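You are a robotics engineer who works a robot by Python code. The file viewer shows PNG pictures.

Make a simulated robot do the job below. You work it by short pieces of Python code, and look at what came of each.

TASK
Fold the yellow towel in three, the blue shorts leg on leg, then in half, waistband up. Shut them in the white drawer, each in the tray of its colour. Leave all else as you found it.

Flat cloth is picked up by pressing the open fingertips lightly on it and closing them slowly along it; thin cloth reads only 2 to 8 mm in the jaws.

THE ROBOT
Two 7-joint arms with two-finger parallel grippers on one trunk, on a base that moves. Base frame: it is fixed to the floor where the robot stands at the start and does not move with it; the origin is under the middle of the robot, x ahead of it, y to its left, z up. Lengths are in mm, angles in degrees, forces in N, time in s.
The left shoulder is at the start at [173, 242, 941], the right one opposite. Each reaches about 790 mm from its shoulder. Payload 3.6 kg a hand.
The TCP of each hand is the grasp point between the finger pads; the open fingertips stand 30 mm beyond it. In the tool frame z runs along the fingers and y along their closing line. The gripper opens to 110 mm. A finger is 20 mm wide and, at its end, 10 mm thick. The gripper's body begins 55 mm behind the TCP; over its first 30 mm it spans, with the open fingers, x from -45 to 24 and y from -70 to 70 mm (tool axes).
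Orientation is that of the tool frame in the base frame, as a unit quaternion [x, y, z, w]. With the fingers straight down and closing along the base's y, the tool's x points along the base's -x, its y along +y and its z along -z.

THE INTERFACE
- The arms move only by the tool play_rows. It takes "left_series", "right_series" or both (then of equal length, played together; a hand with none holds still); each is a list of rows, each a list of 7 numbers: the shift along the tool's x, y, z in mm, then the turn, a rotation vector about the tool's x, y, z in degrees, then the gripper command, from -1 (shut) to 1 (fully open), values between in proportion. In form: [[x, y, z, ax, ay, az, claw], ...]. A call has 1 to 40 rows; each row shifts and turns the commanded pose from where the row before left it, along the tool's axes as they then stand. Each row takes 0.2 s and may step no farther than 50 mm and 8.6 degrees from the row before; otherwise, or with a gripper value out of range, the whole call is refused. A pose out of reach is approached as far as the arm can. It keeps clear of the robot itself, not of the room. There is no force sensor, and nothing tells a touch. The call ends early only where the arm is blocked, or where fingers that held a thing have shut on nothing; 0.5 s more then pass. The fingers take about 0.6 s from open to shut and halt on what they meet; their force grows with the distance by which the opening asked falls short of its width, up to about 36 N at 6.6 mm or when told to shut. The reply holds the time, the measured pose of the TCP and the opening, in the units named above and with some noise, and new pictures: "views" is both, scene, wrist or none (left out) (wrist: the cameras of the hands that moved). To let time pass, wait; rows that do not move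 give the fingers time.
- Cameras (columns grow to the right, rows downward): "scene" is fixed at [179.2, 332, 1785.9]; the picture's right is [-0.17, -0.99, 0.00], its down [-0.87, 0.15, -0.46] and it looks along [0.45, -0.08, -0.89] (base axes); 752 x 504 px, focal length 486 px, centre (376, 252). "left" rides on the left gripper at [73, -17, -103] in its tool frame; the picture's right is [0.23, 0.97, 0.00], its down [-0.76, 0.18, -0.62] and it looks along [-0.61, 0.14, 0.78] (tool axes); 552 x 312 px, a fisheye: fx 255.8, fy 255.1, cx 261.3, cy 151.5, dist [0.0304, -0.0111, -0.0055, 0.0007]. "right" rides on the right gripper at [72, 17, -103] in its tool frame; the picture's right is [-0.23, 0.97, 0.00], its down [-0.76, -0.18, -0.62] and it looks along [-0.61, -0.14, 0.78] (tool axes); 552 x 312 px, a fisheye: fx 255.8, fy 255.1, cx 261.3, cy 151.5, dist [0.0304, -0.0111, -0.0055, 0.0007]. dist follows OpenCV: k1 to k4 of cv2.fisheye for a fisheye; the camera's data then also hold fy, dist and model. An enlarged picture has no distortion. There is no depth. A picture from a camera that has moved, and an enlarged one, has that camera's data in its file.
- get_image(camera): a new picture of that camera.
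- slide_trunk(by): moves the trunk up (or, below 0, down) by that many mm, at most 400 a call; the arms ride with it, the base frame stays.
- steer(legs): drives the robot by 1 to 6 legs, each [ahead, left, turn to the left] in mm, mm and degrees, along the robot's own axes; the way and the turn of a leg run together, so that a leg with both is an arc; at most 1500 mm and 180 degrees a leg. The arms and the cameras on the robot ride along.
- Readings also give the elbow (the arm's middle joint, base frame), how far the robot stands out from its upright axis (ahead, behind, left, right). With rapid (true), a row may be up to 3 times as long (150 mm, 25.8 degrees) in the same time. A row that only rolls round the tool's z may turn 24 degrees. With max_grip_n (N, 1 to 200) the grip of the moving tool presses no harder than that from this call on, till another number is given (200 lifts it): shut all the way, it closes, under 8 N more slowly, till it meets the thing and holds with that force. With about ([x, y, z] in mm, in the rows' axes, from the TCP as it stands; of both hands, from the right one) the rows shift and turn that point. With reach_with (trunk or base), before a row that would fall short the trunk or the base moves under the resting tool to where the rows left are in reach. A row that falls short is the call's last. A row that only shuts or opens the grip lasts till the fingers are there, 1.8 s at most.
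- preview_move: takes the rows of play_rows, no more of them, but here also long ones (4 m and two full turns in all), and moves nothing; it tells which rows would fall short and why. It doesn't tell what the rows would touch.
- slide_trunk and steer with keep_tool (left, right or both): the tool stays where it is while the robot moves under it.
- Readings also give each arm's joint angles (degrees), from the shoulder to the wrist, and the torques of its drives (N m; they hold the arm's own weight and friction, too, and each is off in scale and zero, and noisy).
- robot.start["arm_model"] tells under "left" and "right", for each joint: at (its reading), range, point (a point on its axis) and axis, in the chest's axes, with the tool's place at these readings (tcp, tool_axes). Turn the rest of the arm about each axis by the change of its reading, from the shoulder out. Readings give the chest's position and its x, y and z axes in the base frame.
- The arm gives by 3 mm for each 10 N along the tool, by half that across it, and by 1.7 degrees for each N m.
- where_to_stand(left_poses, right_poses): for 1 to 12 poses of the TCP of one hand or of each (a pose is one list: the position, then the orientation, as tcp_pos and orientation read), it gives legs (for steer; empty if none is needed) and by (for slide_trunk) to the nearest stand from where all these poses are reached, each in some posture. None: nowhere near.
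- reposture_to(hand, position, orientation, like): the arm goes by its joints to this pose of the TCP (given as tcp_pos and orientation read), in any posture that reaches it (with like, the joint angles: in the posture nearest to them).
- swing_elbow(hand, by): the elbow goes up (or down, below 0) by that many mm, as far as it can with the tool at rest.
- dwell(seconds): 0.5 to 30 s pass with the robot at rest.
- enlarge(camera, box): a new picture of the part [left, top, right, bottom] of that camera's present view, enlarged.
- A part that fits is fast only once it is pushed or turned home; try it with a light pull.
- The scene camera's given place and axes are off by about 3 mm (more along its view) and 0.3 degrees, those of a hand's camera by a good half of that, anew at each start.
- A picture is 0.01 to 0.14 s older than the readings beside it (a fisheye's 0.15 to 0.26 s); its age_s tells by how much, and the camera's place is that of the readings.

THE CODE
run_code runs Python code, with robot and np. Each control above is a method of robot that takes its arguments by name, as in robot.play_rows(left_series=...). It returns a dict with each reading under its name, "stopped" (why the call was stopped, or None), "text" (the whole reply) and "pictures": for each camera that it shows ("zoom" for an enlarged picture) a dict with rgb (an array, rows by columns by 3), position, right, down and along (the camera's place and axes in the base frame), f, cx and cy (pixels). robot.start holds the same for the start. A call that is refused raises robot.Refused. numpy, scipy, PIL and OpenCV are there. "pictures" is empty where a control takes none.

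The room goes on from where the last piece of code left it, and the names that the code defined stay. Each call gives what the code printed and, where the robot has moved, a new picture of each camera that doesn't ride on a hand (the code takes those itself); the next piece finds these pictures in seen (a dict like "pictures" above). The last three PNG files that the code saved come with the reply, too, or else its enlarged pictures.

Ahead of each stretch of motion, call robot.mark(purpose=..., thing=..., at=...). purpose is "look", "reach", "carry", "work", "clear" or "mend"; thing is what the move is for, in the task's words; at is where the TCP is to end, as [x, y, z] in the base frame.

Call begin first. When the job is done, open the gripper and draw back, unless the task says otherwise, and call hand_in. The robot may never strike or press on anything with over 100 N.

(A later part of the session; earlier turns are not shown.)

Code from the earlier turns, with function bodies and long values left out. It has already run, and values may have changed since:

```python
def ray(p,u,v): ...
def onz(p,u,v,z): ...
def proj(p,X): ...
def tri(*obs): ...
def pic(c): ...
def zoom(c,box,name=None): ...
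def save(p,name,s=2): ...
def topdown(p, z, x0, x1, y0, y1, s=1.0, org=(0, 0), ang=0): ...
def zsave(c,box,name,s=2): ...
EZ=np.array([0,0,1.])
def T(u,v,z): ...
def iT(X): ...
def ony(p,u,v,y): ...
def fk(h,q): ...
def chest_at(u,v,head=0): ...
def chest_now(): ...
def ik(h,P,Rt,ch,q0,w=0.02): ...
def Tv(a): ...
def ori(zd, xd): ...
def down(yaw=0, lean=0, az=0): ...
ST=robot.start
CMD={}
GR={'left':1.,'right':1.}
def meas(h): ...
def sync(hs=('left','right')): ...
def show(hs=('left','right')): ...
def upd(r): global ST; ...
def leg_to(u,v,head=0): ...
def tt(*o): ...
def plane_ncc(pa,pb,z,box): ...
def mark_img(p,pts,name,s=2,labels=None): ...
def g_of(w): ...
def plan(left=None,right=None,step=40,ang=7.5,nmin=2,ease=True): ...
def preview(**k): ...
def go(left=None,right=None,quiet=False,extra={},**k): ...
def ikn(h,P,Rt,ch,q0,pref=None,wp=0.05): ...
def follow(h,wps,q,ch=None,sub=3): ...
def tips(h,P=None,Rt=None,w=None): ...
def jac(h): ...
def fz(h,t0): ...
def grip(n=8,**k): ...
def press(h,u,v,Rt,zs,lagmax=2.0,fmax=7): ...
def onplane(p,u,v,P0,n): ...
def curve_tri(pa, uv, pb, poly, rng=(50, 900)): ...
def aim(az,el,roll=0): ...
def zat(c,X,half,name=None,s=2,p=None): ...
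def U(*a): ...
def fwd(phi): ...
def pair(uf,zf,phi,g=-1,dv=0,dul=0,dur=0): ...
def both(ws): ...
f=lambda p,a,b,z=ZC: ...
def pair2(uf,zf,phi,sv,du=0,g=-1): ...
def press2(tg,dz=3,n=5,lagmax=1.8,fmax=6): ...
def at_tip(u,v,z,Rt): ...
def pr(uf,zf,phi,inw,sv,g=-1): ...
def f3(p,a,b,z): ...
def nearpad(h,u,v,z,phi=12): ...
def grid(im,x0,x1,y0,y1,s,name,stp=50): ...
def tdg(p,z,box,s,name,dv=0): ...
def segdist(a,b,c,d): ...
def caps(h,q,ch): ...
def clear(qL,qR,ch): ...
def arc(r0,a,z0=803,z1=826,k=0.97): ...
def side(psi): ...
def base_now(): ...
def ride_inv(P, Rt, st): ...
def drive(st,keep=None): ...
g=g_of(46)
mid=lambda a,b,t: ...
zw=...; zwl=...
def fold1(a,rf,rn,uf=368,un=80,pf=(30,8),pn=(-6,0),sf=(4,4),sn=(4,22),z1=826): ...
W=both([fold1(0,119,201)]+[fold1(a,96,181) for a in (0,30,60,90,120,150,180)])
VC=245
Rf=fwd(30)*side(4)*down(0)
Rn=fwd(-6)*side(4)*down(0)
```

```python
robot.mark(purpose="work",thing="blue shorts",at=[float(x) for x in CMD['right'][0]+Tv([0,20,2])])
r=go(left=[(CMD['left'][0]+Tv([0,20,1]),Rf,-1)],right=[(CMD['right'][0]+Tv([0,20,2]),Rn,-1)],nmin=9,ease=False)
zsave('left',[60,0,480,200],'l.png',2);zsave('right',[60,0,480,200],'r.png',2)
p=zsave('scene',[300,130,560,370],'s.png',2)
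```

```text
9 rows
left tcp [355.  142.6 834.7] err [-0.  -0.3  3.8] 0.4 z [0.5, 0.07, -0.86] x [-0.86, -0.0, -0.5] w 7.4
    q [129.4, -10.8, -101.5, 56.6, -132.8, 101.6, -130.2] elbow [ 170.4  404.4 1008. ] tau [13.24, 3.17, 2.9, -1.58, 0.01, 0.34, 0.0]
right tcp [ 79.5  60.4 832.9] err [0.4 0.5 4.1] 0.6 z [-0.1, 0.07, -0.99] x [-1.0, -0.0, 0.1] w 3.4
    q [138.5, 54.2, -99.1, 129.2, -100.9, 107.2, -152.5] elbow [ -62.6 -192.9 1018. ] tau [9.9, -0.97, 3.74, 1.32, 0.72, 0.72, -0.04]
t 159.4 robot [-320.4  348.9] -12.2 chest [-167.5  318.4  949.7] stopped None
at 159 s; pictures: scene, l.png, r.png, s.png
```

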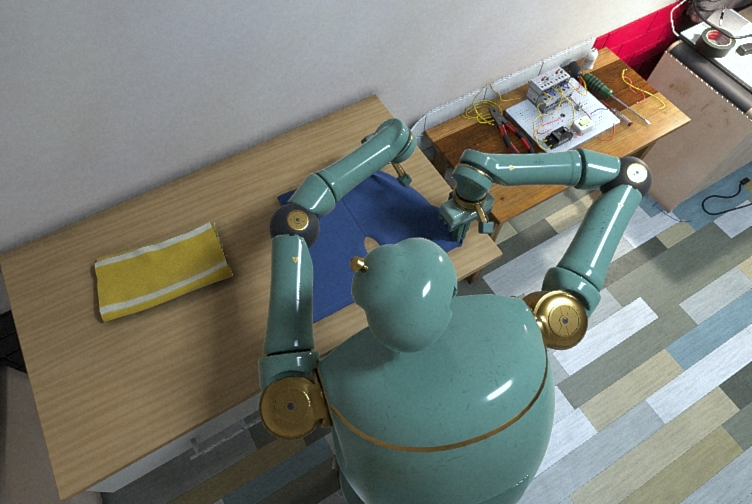

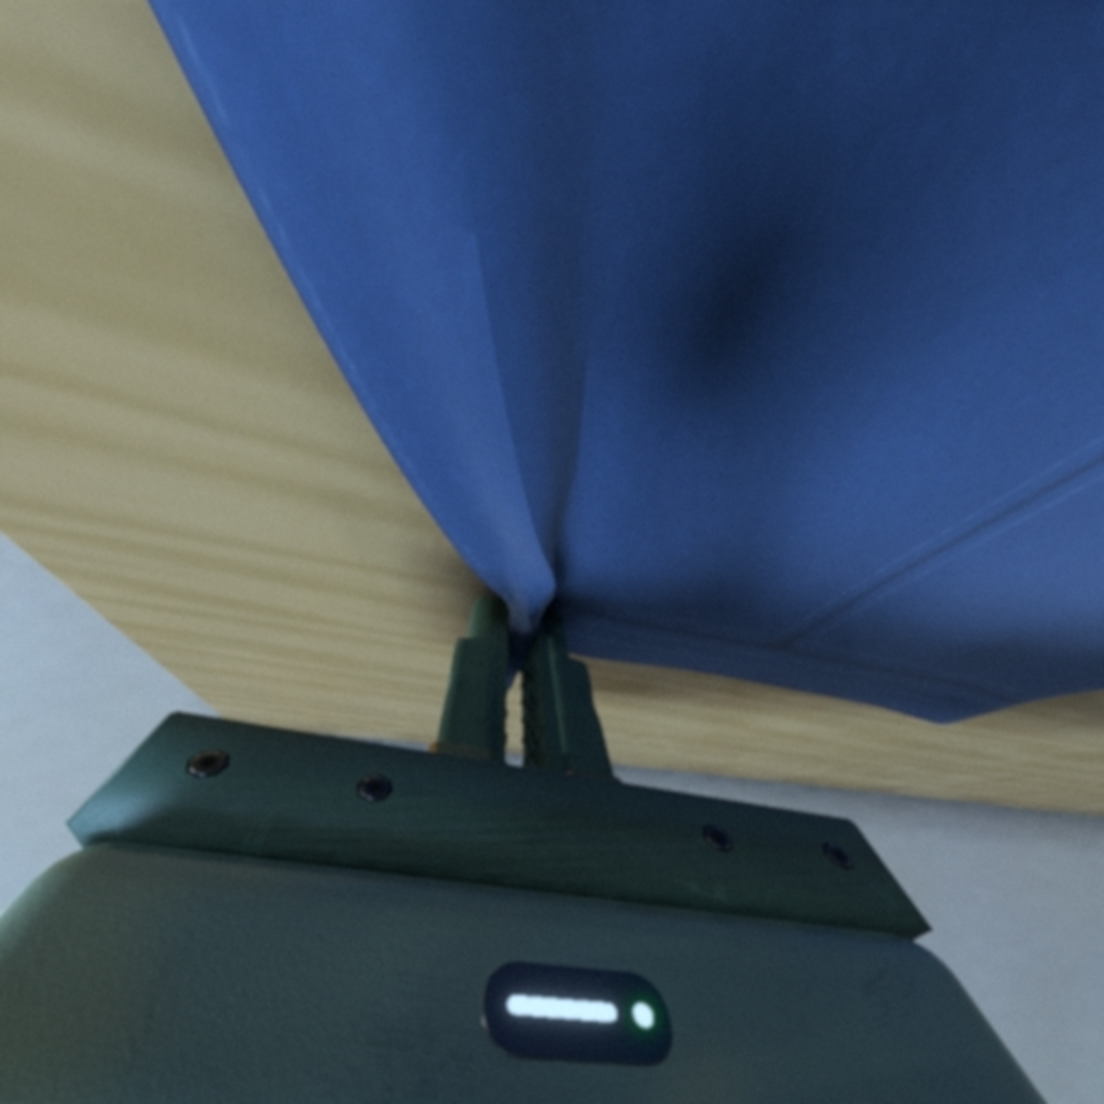

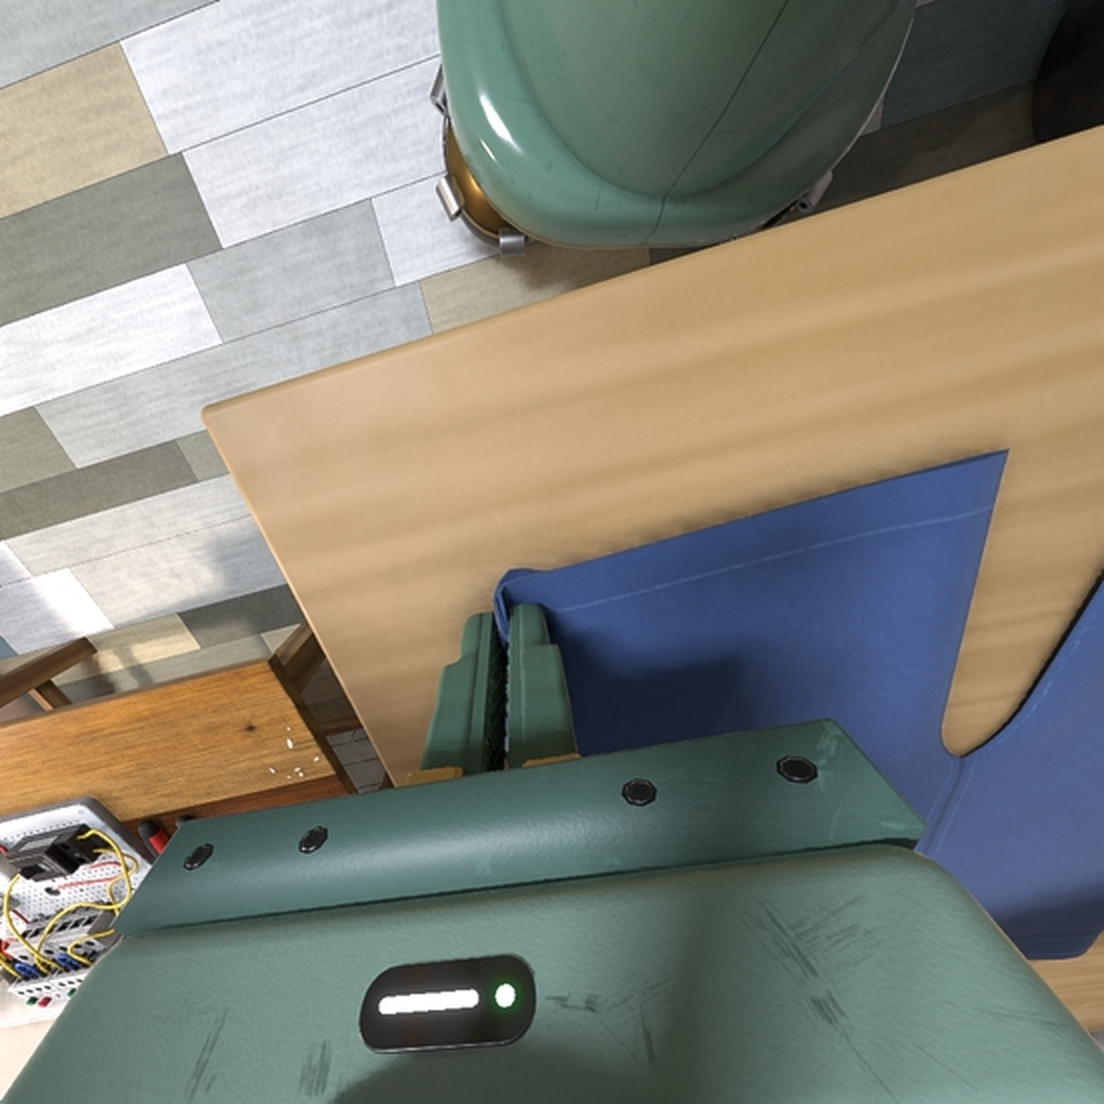

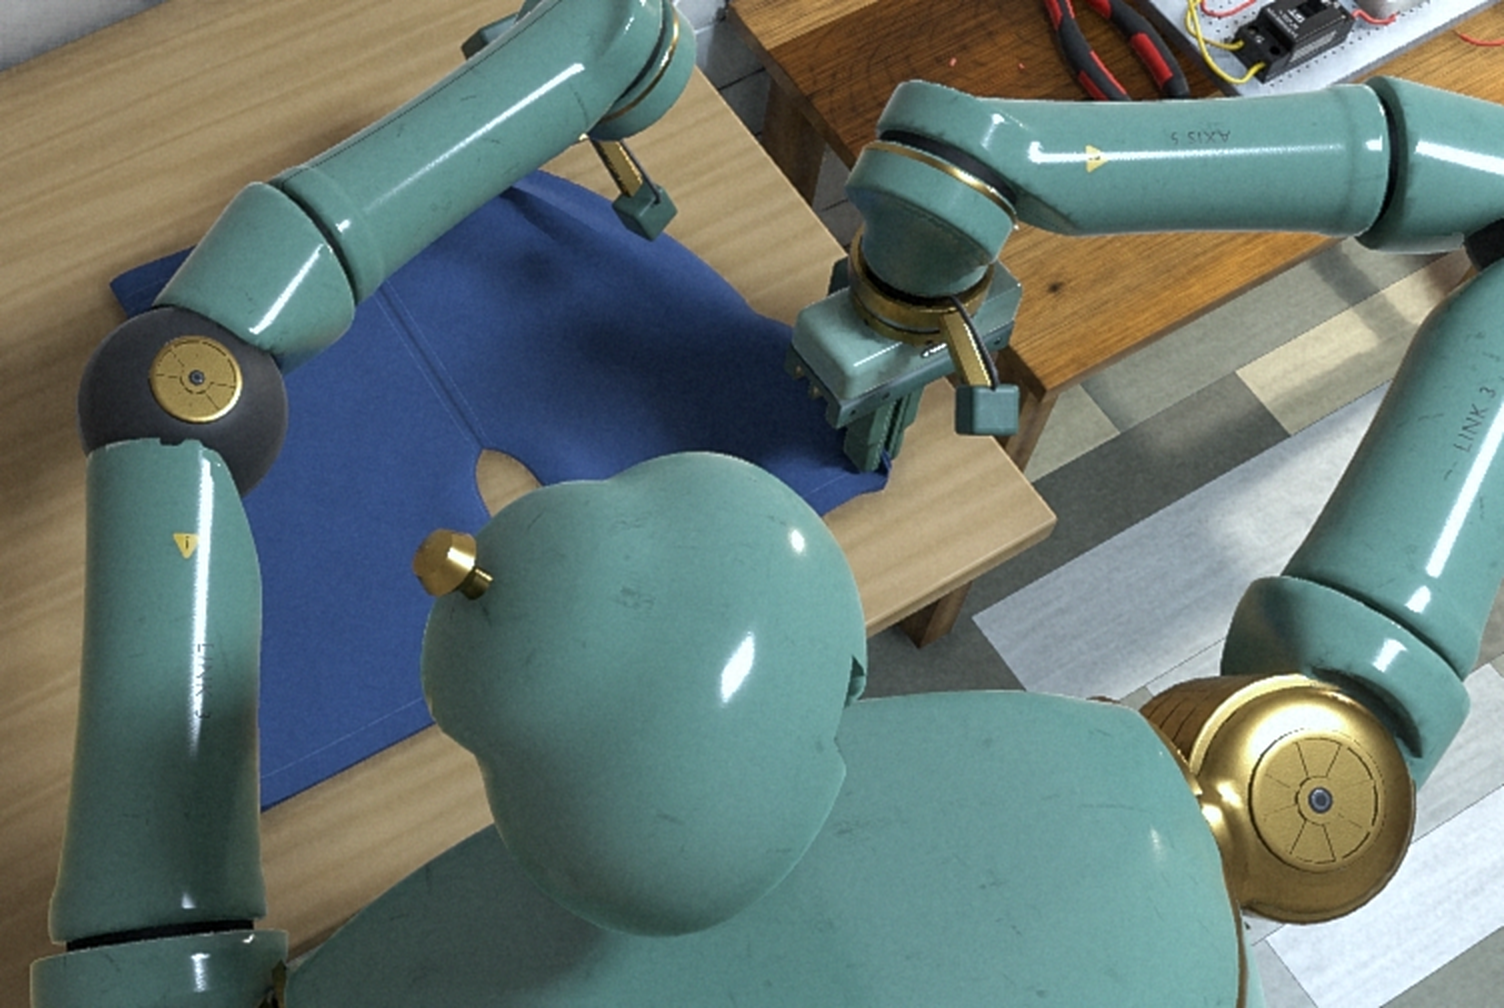

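```python
W=both([fold1(a,96,181,uf=370,un=76) for a in (20,45,70,95,120)])
for h in W: print(h,[iT(x[0]).round(0) for x in W[h]])
robot.mark(purpose="work",thing="blue shorts",at=[float(x) for x in fold1(180,96,181,uf=370,un=76)[1][0]])
r=go(**W,step=28)
zsave('left',[60,0,480,200],'l.png',2);zsave('right',[60,0,480,200],'r.png',2)
p=zsave('scene',[230,110,490,350],'s.png',2)
```

```text
left [array([356., 153., 867.]), array([358., 175., 905.]), array([359., 210., 930.]), array([361., 251., 939.]), array([362., 291., 931.])]
right [array([ 79.,  72., 895.]), array([ 78., 113., 962.]), array([  78.,  177., 1006.]), array([  77.,  254., 1019.]), array([ 77., 327., 999.])]
15 rows
left tcp [362.6 284.9 933.8] err [ 0.5 -6.   3. ] 0.6 z [0.27, 0.07, -0.96] x [-0.96, 0.0, -0.27] w 7.1
    q [140.9, 12.3, -98.0, 70.0, -120.9, 116.0, -150.4] elbow [ 185.5  528.9 1073.3] tau [18.37, 0.89, 5.31, -2.18, -0.47, -0.27, -0.03]
right tcp [  77.3  311.  1006.9] err [  0.3 -16.2   7.7] 0.7 z [-0.03, 0.26, -0.96] x [-1.0, 0.0, 0.04] w 2.5
    q [150.1, 13.0, -77.6, 103.0, -80.4, 102.2, -126.2] elbow [  36.2  -16.2 1124. ] tau [13.56, 2.06, 6.08, -2.83, 0.55, 0.13, 0.02]
t 162.6 robot [-320.4  348.9] -12.3 chest [-166.8  318.1  950.1] stopped None
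at 163 s; pictures: scene, l.png, r.png, s.png
```

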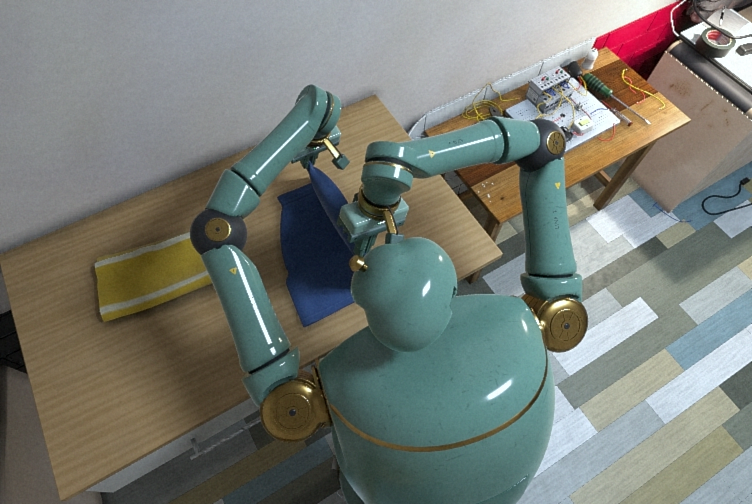

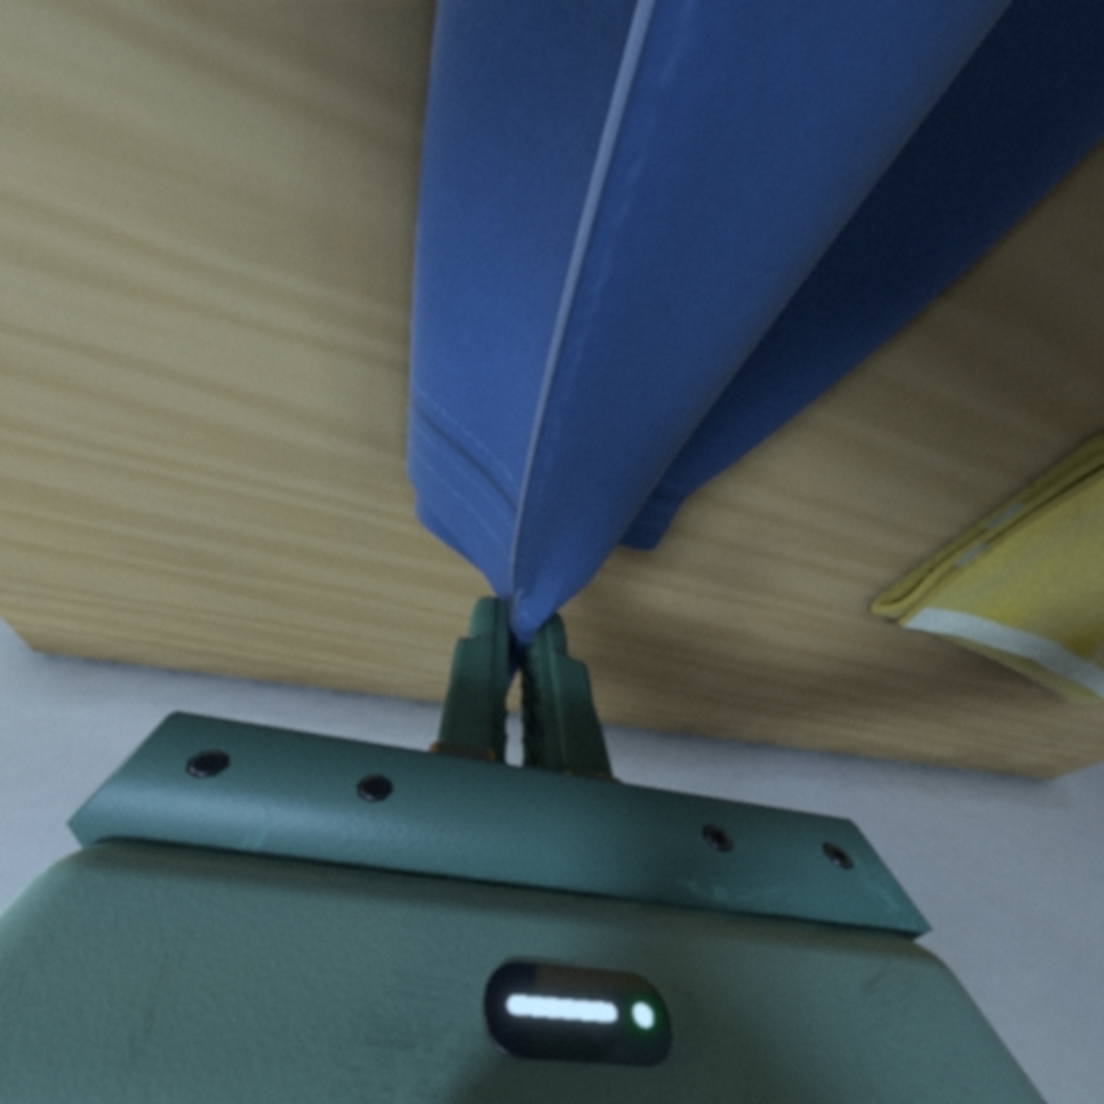

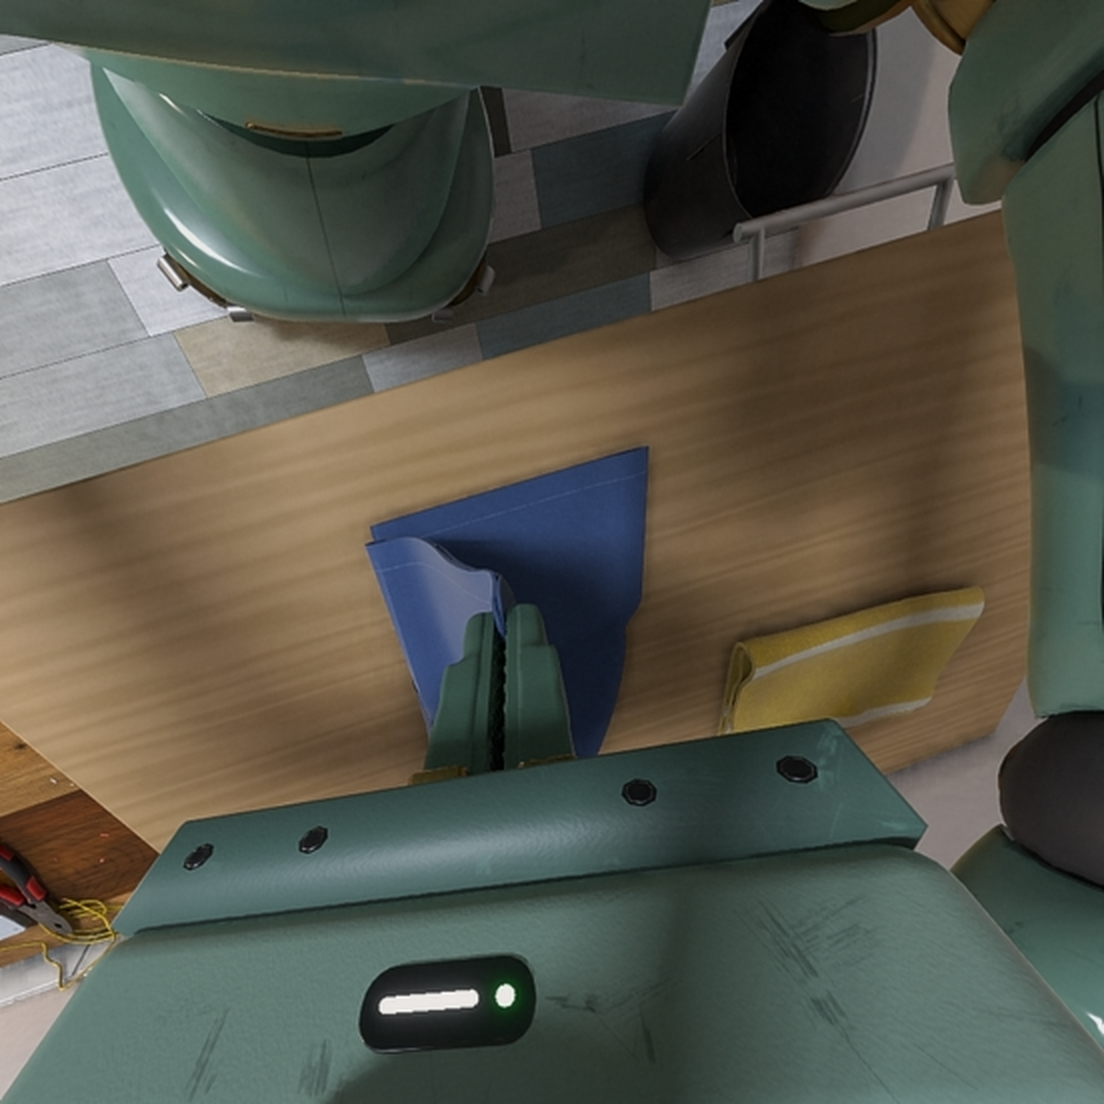

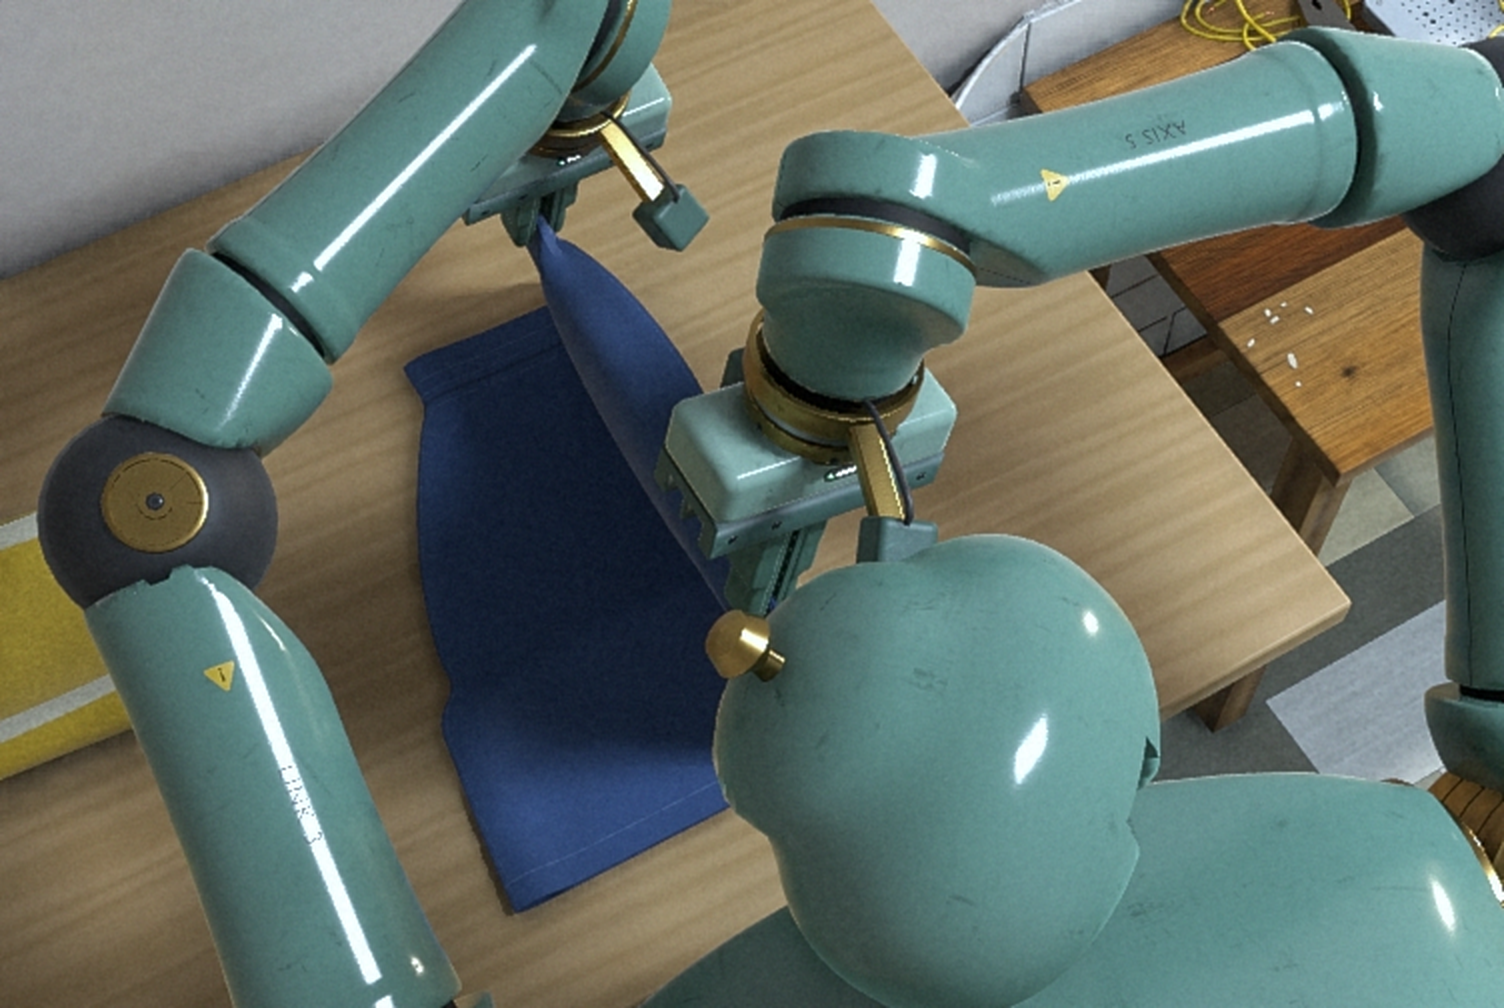

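```python
r=robot.get_image(camera='right');print(r['text'][:1500])
pr=zoom('right',[60,0,480,200]);pl=zoom('left',[60,0,480,200])
print('right cam: outer hem',f(pr,647,447),'inner',f(pr,371,527),'flap inner',f(pr,366,545))
print('left cam: waist corner',f(pl,652,547),f(pl,688,495),'crease',f(pl,418,515),f(pl,408,460))
```

```text
taken
right cam: outer hem [ 66.7 465.6] inner [ 61.4 273. ] flap inner [ 70.7 265.5]
left cam: waist corner [389.2 372.9] [358.1 375.6] crease [399.5 246.9] [372.9 240.6]
at 163 s; pictures: 258_zoom.png, 259_zoom.png
```

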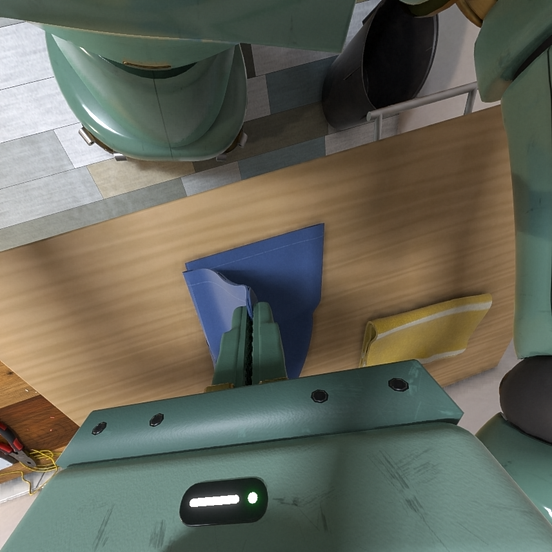

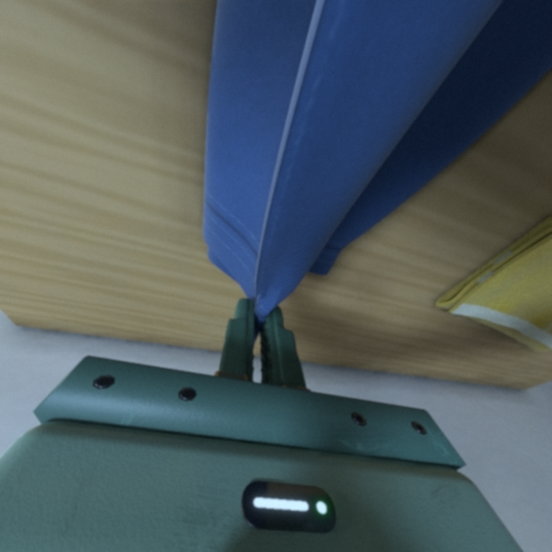

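```python
print(iT(np.array(pr['position'])), iT(CMD['right'][0]+CMD['right'][1].apply([72,17,-103])))
zsave('right',[220,90,300,170],'r.png',2);zsave('left',[220,90,300,170],'l.png',2)
for sn in (22,5,-10,-25):
    print('sn',sn)
    Wn=[(CMD['right'][0],CMD['right'][1])]
    for a,s in ((150,(16+sn)/2),(180,sn)):
        x=fold1(a,96,181,uf=370,un=76,sn=(s,s))[1];Wn.append(x[:2])
    follow('right',Wn,np.array(ST['right_joint angles']) if 'right_joint angles' in ST else None)
print([k for k in ST])
```

```text
[   8.3  299.9 1114.3] [   8.7  315.2 1105.3]
sn 22
right [ 77.  327.2 999.2] [ 143.    9.  -71.  103.  -89.  107. -123.] 0.0 elbow [  60.   -1. 1097.]
right [ 76.5 392.  938.3] [ 135.   -1.  -74.  104.  -97.   97. -112.] 0.0 elbow [  89.   47. 1057.]
right [ 76.  414.8 853.8] [ 129.   -2.  -83.  110. -104.   83. -102.] 0.0 elbow [ 103.   56. 1016.]
sn 5
right [ 77.  327.2 999.2] [ 143.    9.  -71.  103.  -89.  107. -123.] 0.0 elbow [  60.   -1. 1097.]
right [ 76.5 396.3 939.4] [ 140.   -5.  -76.   98.  -97.  105. -117.] 0.0 elbow [  82.   76. 1078.]
right [ 76.  423.4 855.9] [ 136.  -13.  -86.   97. -100.   98. -112.] 0.0 elbow [  90.  118. 1051.]
sn -10
right [ 77.  327.2 999.2] [ 143.    9.  -71.  103.  -89.  107. -123.] 0.0 elbow [  60.   -1. 1097.]
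right [ 76.5 400.2 939.9] [ 144.  -10.  -79.   92.  -97.  111. -123.] 0.0 elbow [  72.  103. 1093.]
right [ 76.  431.2 855.5] [ 143.  -22.  -90.   86.  -98.  111. -122.] 8.0 elbow [  70.  167. 1073.]
sn -25
right [ 77.  327.2 999.2] [ 143.    9.  -71.  103.  -89.  107. -123.] 0.0 elbow [  60.   -1. 1097.]
right [ 76.5 404.1 939.9] [ 148.  -15.  -81.   86.  -97.  118. -129.] 0.0 elbow [  61.  131. 1106.]
right [ 76.  438.7 853.2] [ 142.  -22.  -90.   87. -108.  126. -130.] 56.2 elbow [  73.  166. 1066.]
['stopped', 'text', 't', 'left_tcp_pos', 'left_orientation', 'left_gripper_width', 'left_joint angles', 'left_joint torques', 'left_elbow', 'right_tcp_pos', 'right_orientation', 'right_gripper_width', 'right_joint angles', 'right_joint torques', 'right_elbow', 'trunk travel left (down, up)', 'robot x, y, heading', 'stands out', 'chest position', 'chest axes', 'pictures', 'arm_model', "right joints allow a turn about the tool's z of", "left joints allow a turn about the tool's z of", 'right hand out of reach, approached as far as the arm can']
at 163 s; pictures: r.png, l.png
```

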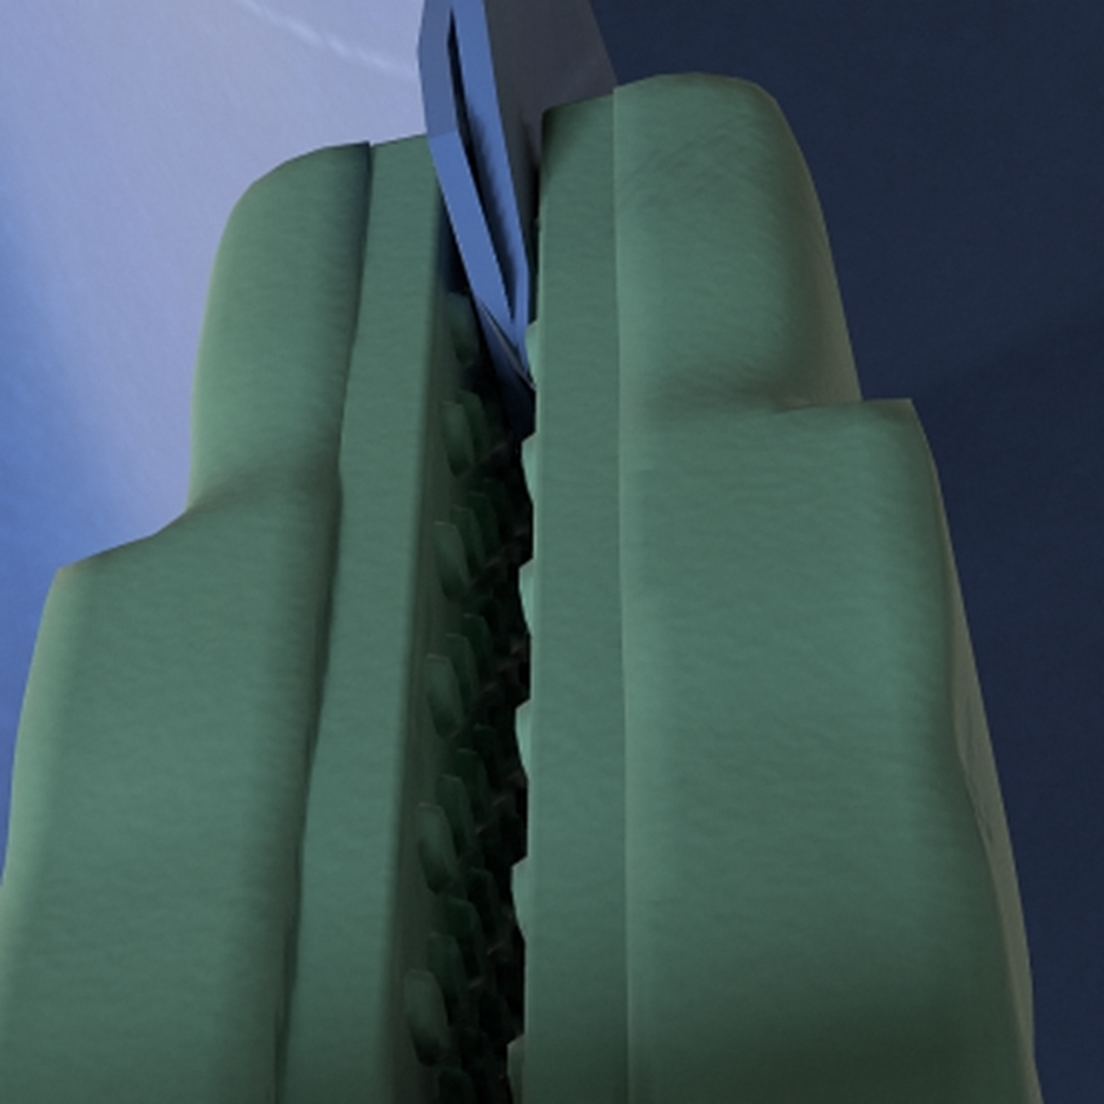

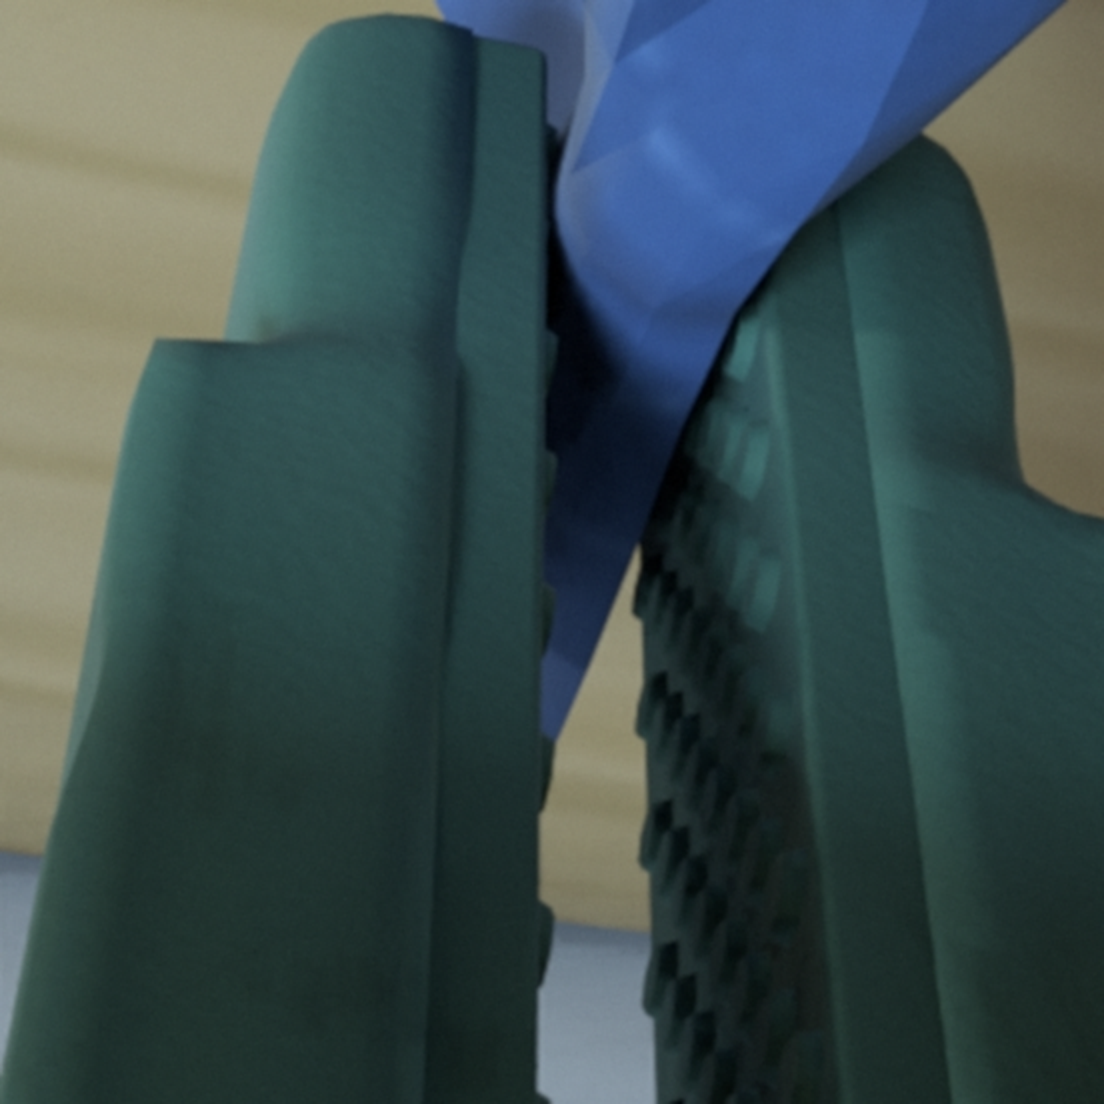

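```python
print(ST['text'])
```

```text
t: 162.6
left_tcp_pos: [878.0, 354.2, 933.8]
left_orientation: [-0.182, 0.973, 0.061, 0.129]
left_gripper_width: 7.1
left_joint angles: [140.9, 12.3, -98.0, 70.0, -120.9, 116.0, -150.4]
left_joint torques: [18.37, 0.89, 5.31, -2.18, -0.47, -0.27, -0.03]
left_elbow: [626.1, 519.8, 1073.3]
right_tcp_pos: [601.9, 277.8, 1006.9]
right_orientation: [-0.175, 0.975, 0.128, -0.041]
right_gripper_width: 2.5
right_joint angles: [150.1, 13.0, -77.6, 103.0, -80.4, 102.2, -126.2]
right_joint torques: [13.56, 2.06, 6.08, -2.83, 0.55, 0.13, 0.02]
right_elbow: [679.1, -42.9, 1124.0]
right hand out of reach, approached as far as the arm can: row 14 (row 14: the arm would meet the robot's body; short by 5.0 mm and 0.0 degrees)
left joints allow a turn about the tool's z of: [20.0, -340.0]
right joints allow a turn about the tool's z of: [0.0, -40.0]
trunk travel left (down, up): [-63.0, 700.0]
robot x, y, heading: [216.5, 172.6, 8.4]
stands out: [710.0, 330.0, 350.0, 340.0]
chest position: [371.0, 198.1, 950.1]
chest axes: [[0.8936, 0.1343, -0.4284], [-0.1485, 0.9889, 0.0002], [0.4237, 0.0634, 0.9036]]
at 163 s; pictures: none, as the robot has not moved
```

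```python
sync()
def rest(sn,angs=(135,155,180),**k):
    ws=[]
    for a in angs:
        s=15+(sn-15)*(a-115)/65
        ws.append(fold1(a,96,181,uf=370,un=76,sn=(s,s),**k))
    return both(ws)
for sn in (30,22,10,0):
    print('---',sn)
    try: preview(**rest(sn),step=28)
    except Exception as e: print(e)
```

```text
--- 30
8 rows
right hand would fall short: row 1, 2, 3, 4 (row 1: the arm would meet the robot's body; short by 15.0 mm and 1.0 degrees; another posture of the arm reaches the last pose; with reach_with the robot looks for a place from which the rows are in reach)
--- 22
8 rows
right hand would fall short: row 1, 2, 3, 4, 5 (row 1: the arm would meet the robot's body; short by 14.0 mm and 0.0 degrees; another posture of the arm reaches the last pose; with reach_with the robot looks for a place from which the rows are in reach)
--- 10
9 rows
right hand would fall short: row 1, 2, 3, 4, 5, 6, 7, 8, 9 (row 1: the arm would meet the robot's body; short by 13.0 mm and 0.0 degrees; another posture of the arm reaches the last pose; with reach_with the robot looks for a place from which the rows are in reach)
--- 0
9 rows
right hand would fall short: row 1, 2, 3, 4, 5, 6, 7, 8, 9 (row 1: the arm would meet the robot's body; short by 13.0 mm and 1.0 degrees; another posture of the arm reaches the last pose; with reach_with the robot looks for a place from which the rows are in reach)
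at 163 s; pictures: scene
```

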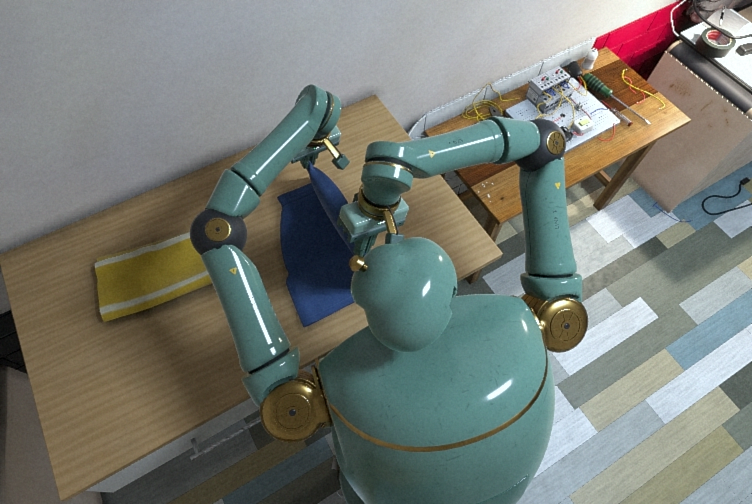

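```python
def rest2(sn,pn1,pn2,dz=0):
    ws=[]
    for a,pn,d in ((130,pn1,dz),(155,(pn1+pn2)/2,dz/2),(180,pn2,0)):
        s=15+(sn-15)*(a-115)/65
        L,Rr=fold1(a,96,181,uf=370,un=76,sn=(s,s),pn=(pn,pn))
        ws.append((L,(Rr[0]+d*EZ,Rr[1],Rr[2])))
    return both(ws)
for sn,pn1,pn2,dz in ((22,-10,-6,0),(15,-12,-10,0),(5,-12,-10,0),(5,-8,0,-10),(15,-8,0,-10),(0,-14,-14,-5)):
    print('---',sn,pn1,pn2,dz)
    try: preview(**rest2(sn,pn1,pn2,dz),step=28)
    except Exception as e: print(e)
```

```text
--- 22 -10 -6 0
8 rows
every row is in reach
--- 15 -12 -10 0
9 rows
every row is in reach
--- 5 -12 -10 0
9 rows
every row is in reach
--- 5 -8 0 -10
8 rows
every row is in reach
--- 15 -8 0 -10
8 rows
every row is in reach
--- 0 -14 -14 -5
9 rows
every row is in reach
at 163 s; pictures: scene
```

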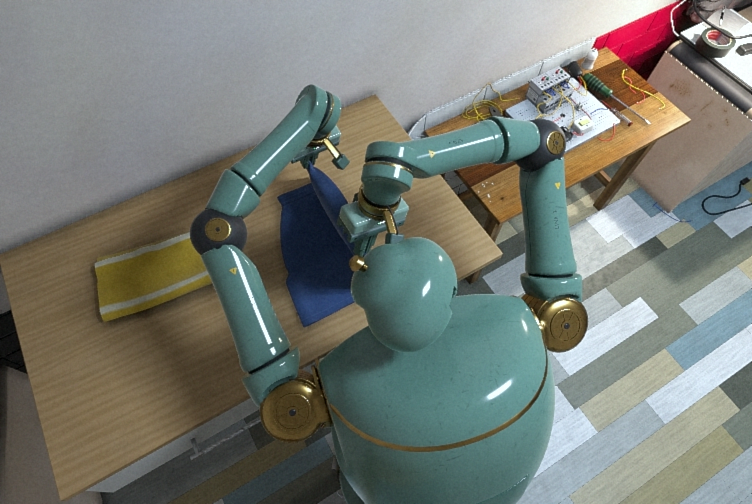

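```python
ws=[]
for a,pn,sn,sf,rn,d in ((130,-10,13,0,184,-8),(155,-9,8,-10,190,-4),(180,-6,3,-20,196,0)):
    L,Rr=fold1(a,99,rn,uf=368,un=76,sn=(sn,sn),pn=(pn,pn),sf=(sf,sf))
    ws.append((L,(Rr[0]+d*EZ,Rr[1],Rr[2])))
W=both(ws)
o,_=plan(**W,step=28);tx=robot.preview_move(**o)['text'];print(tx)
if 'every row' in tx:
    r=go(**W,step=28)
    pl=zsave('left',[60,0,480,200],'l.png',2);pr=zsave('right',[60,0,480,200],'r.png',2)
    p=zsave('scene',[230,110,490,350],'s.png',2)
```

```text
every row is in reach
9 rows
left tcp [363.4 354.2 856.1] err [-0.7 -0.  -0.8] 0.5 z [0.13, -0.35, -0.93] x [-0.99, -0.01, -0.14] w 7.1
    q [122.0, 38.4, -83.0, 90.5, -111.8, 95.0, -144.6] elbow [191.4 663.7 975. ] tau [17.06, -0.38, 7.08, -0.36, -0.32, -0.63, 0.06]
right tcp [ 79.2 438.8 855.5] err [ 0.1 -0.6 -0.3] 0.3 z [-0.11, 0.06, -0.99] x [-0.99, 0.0, 0.11] w 2.5
    q [143.0, -17.1, -91.8, 88.3, -84.8, 93.2, -118.0] elbow [  76.   140.6 1074.9] tau [12.19, 3.21, 6.4, -1.9, 0.7, 0.24, -0.04]
t 165.6 robot [-320.4  348.9] -12.3 chest [-166.2  318.3  949.5] stopped None
at 166 s; pictures: scene, l.png, r.png, s.png
```

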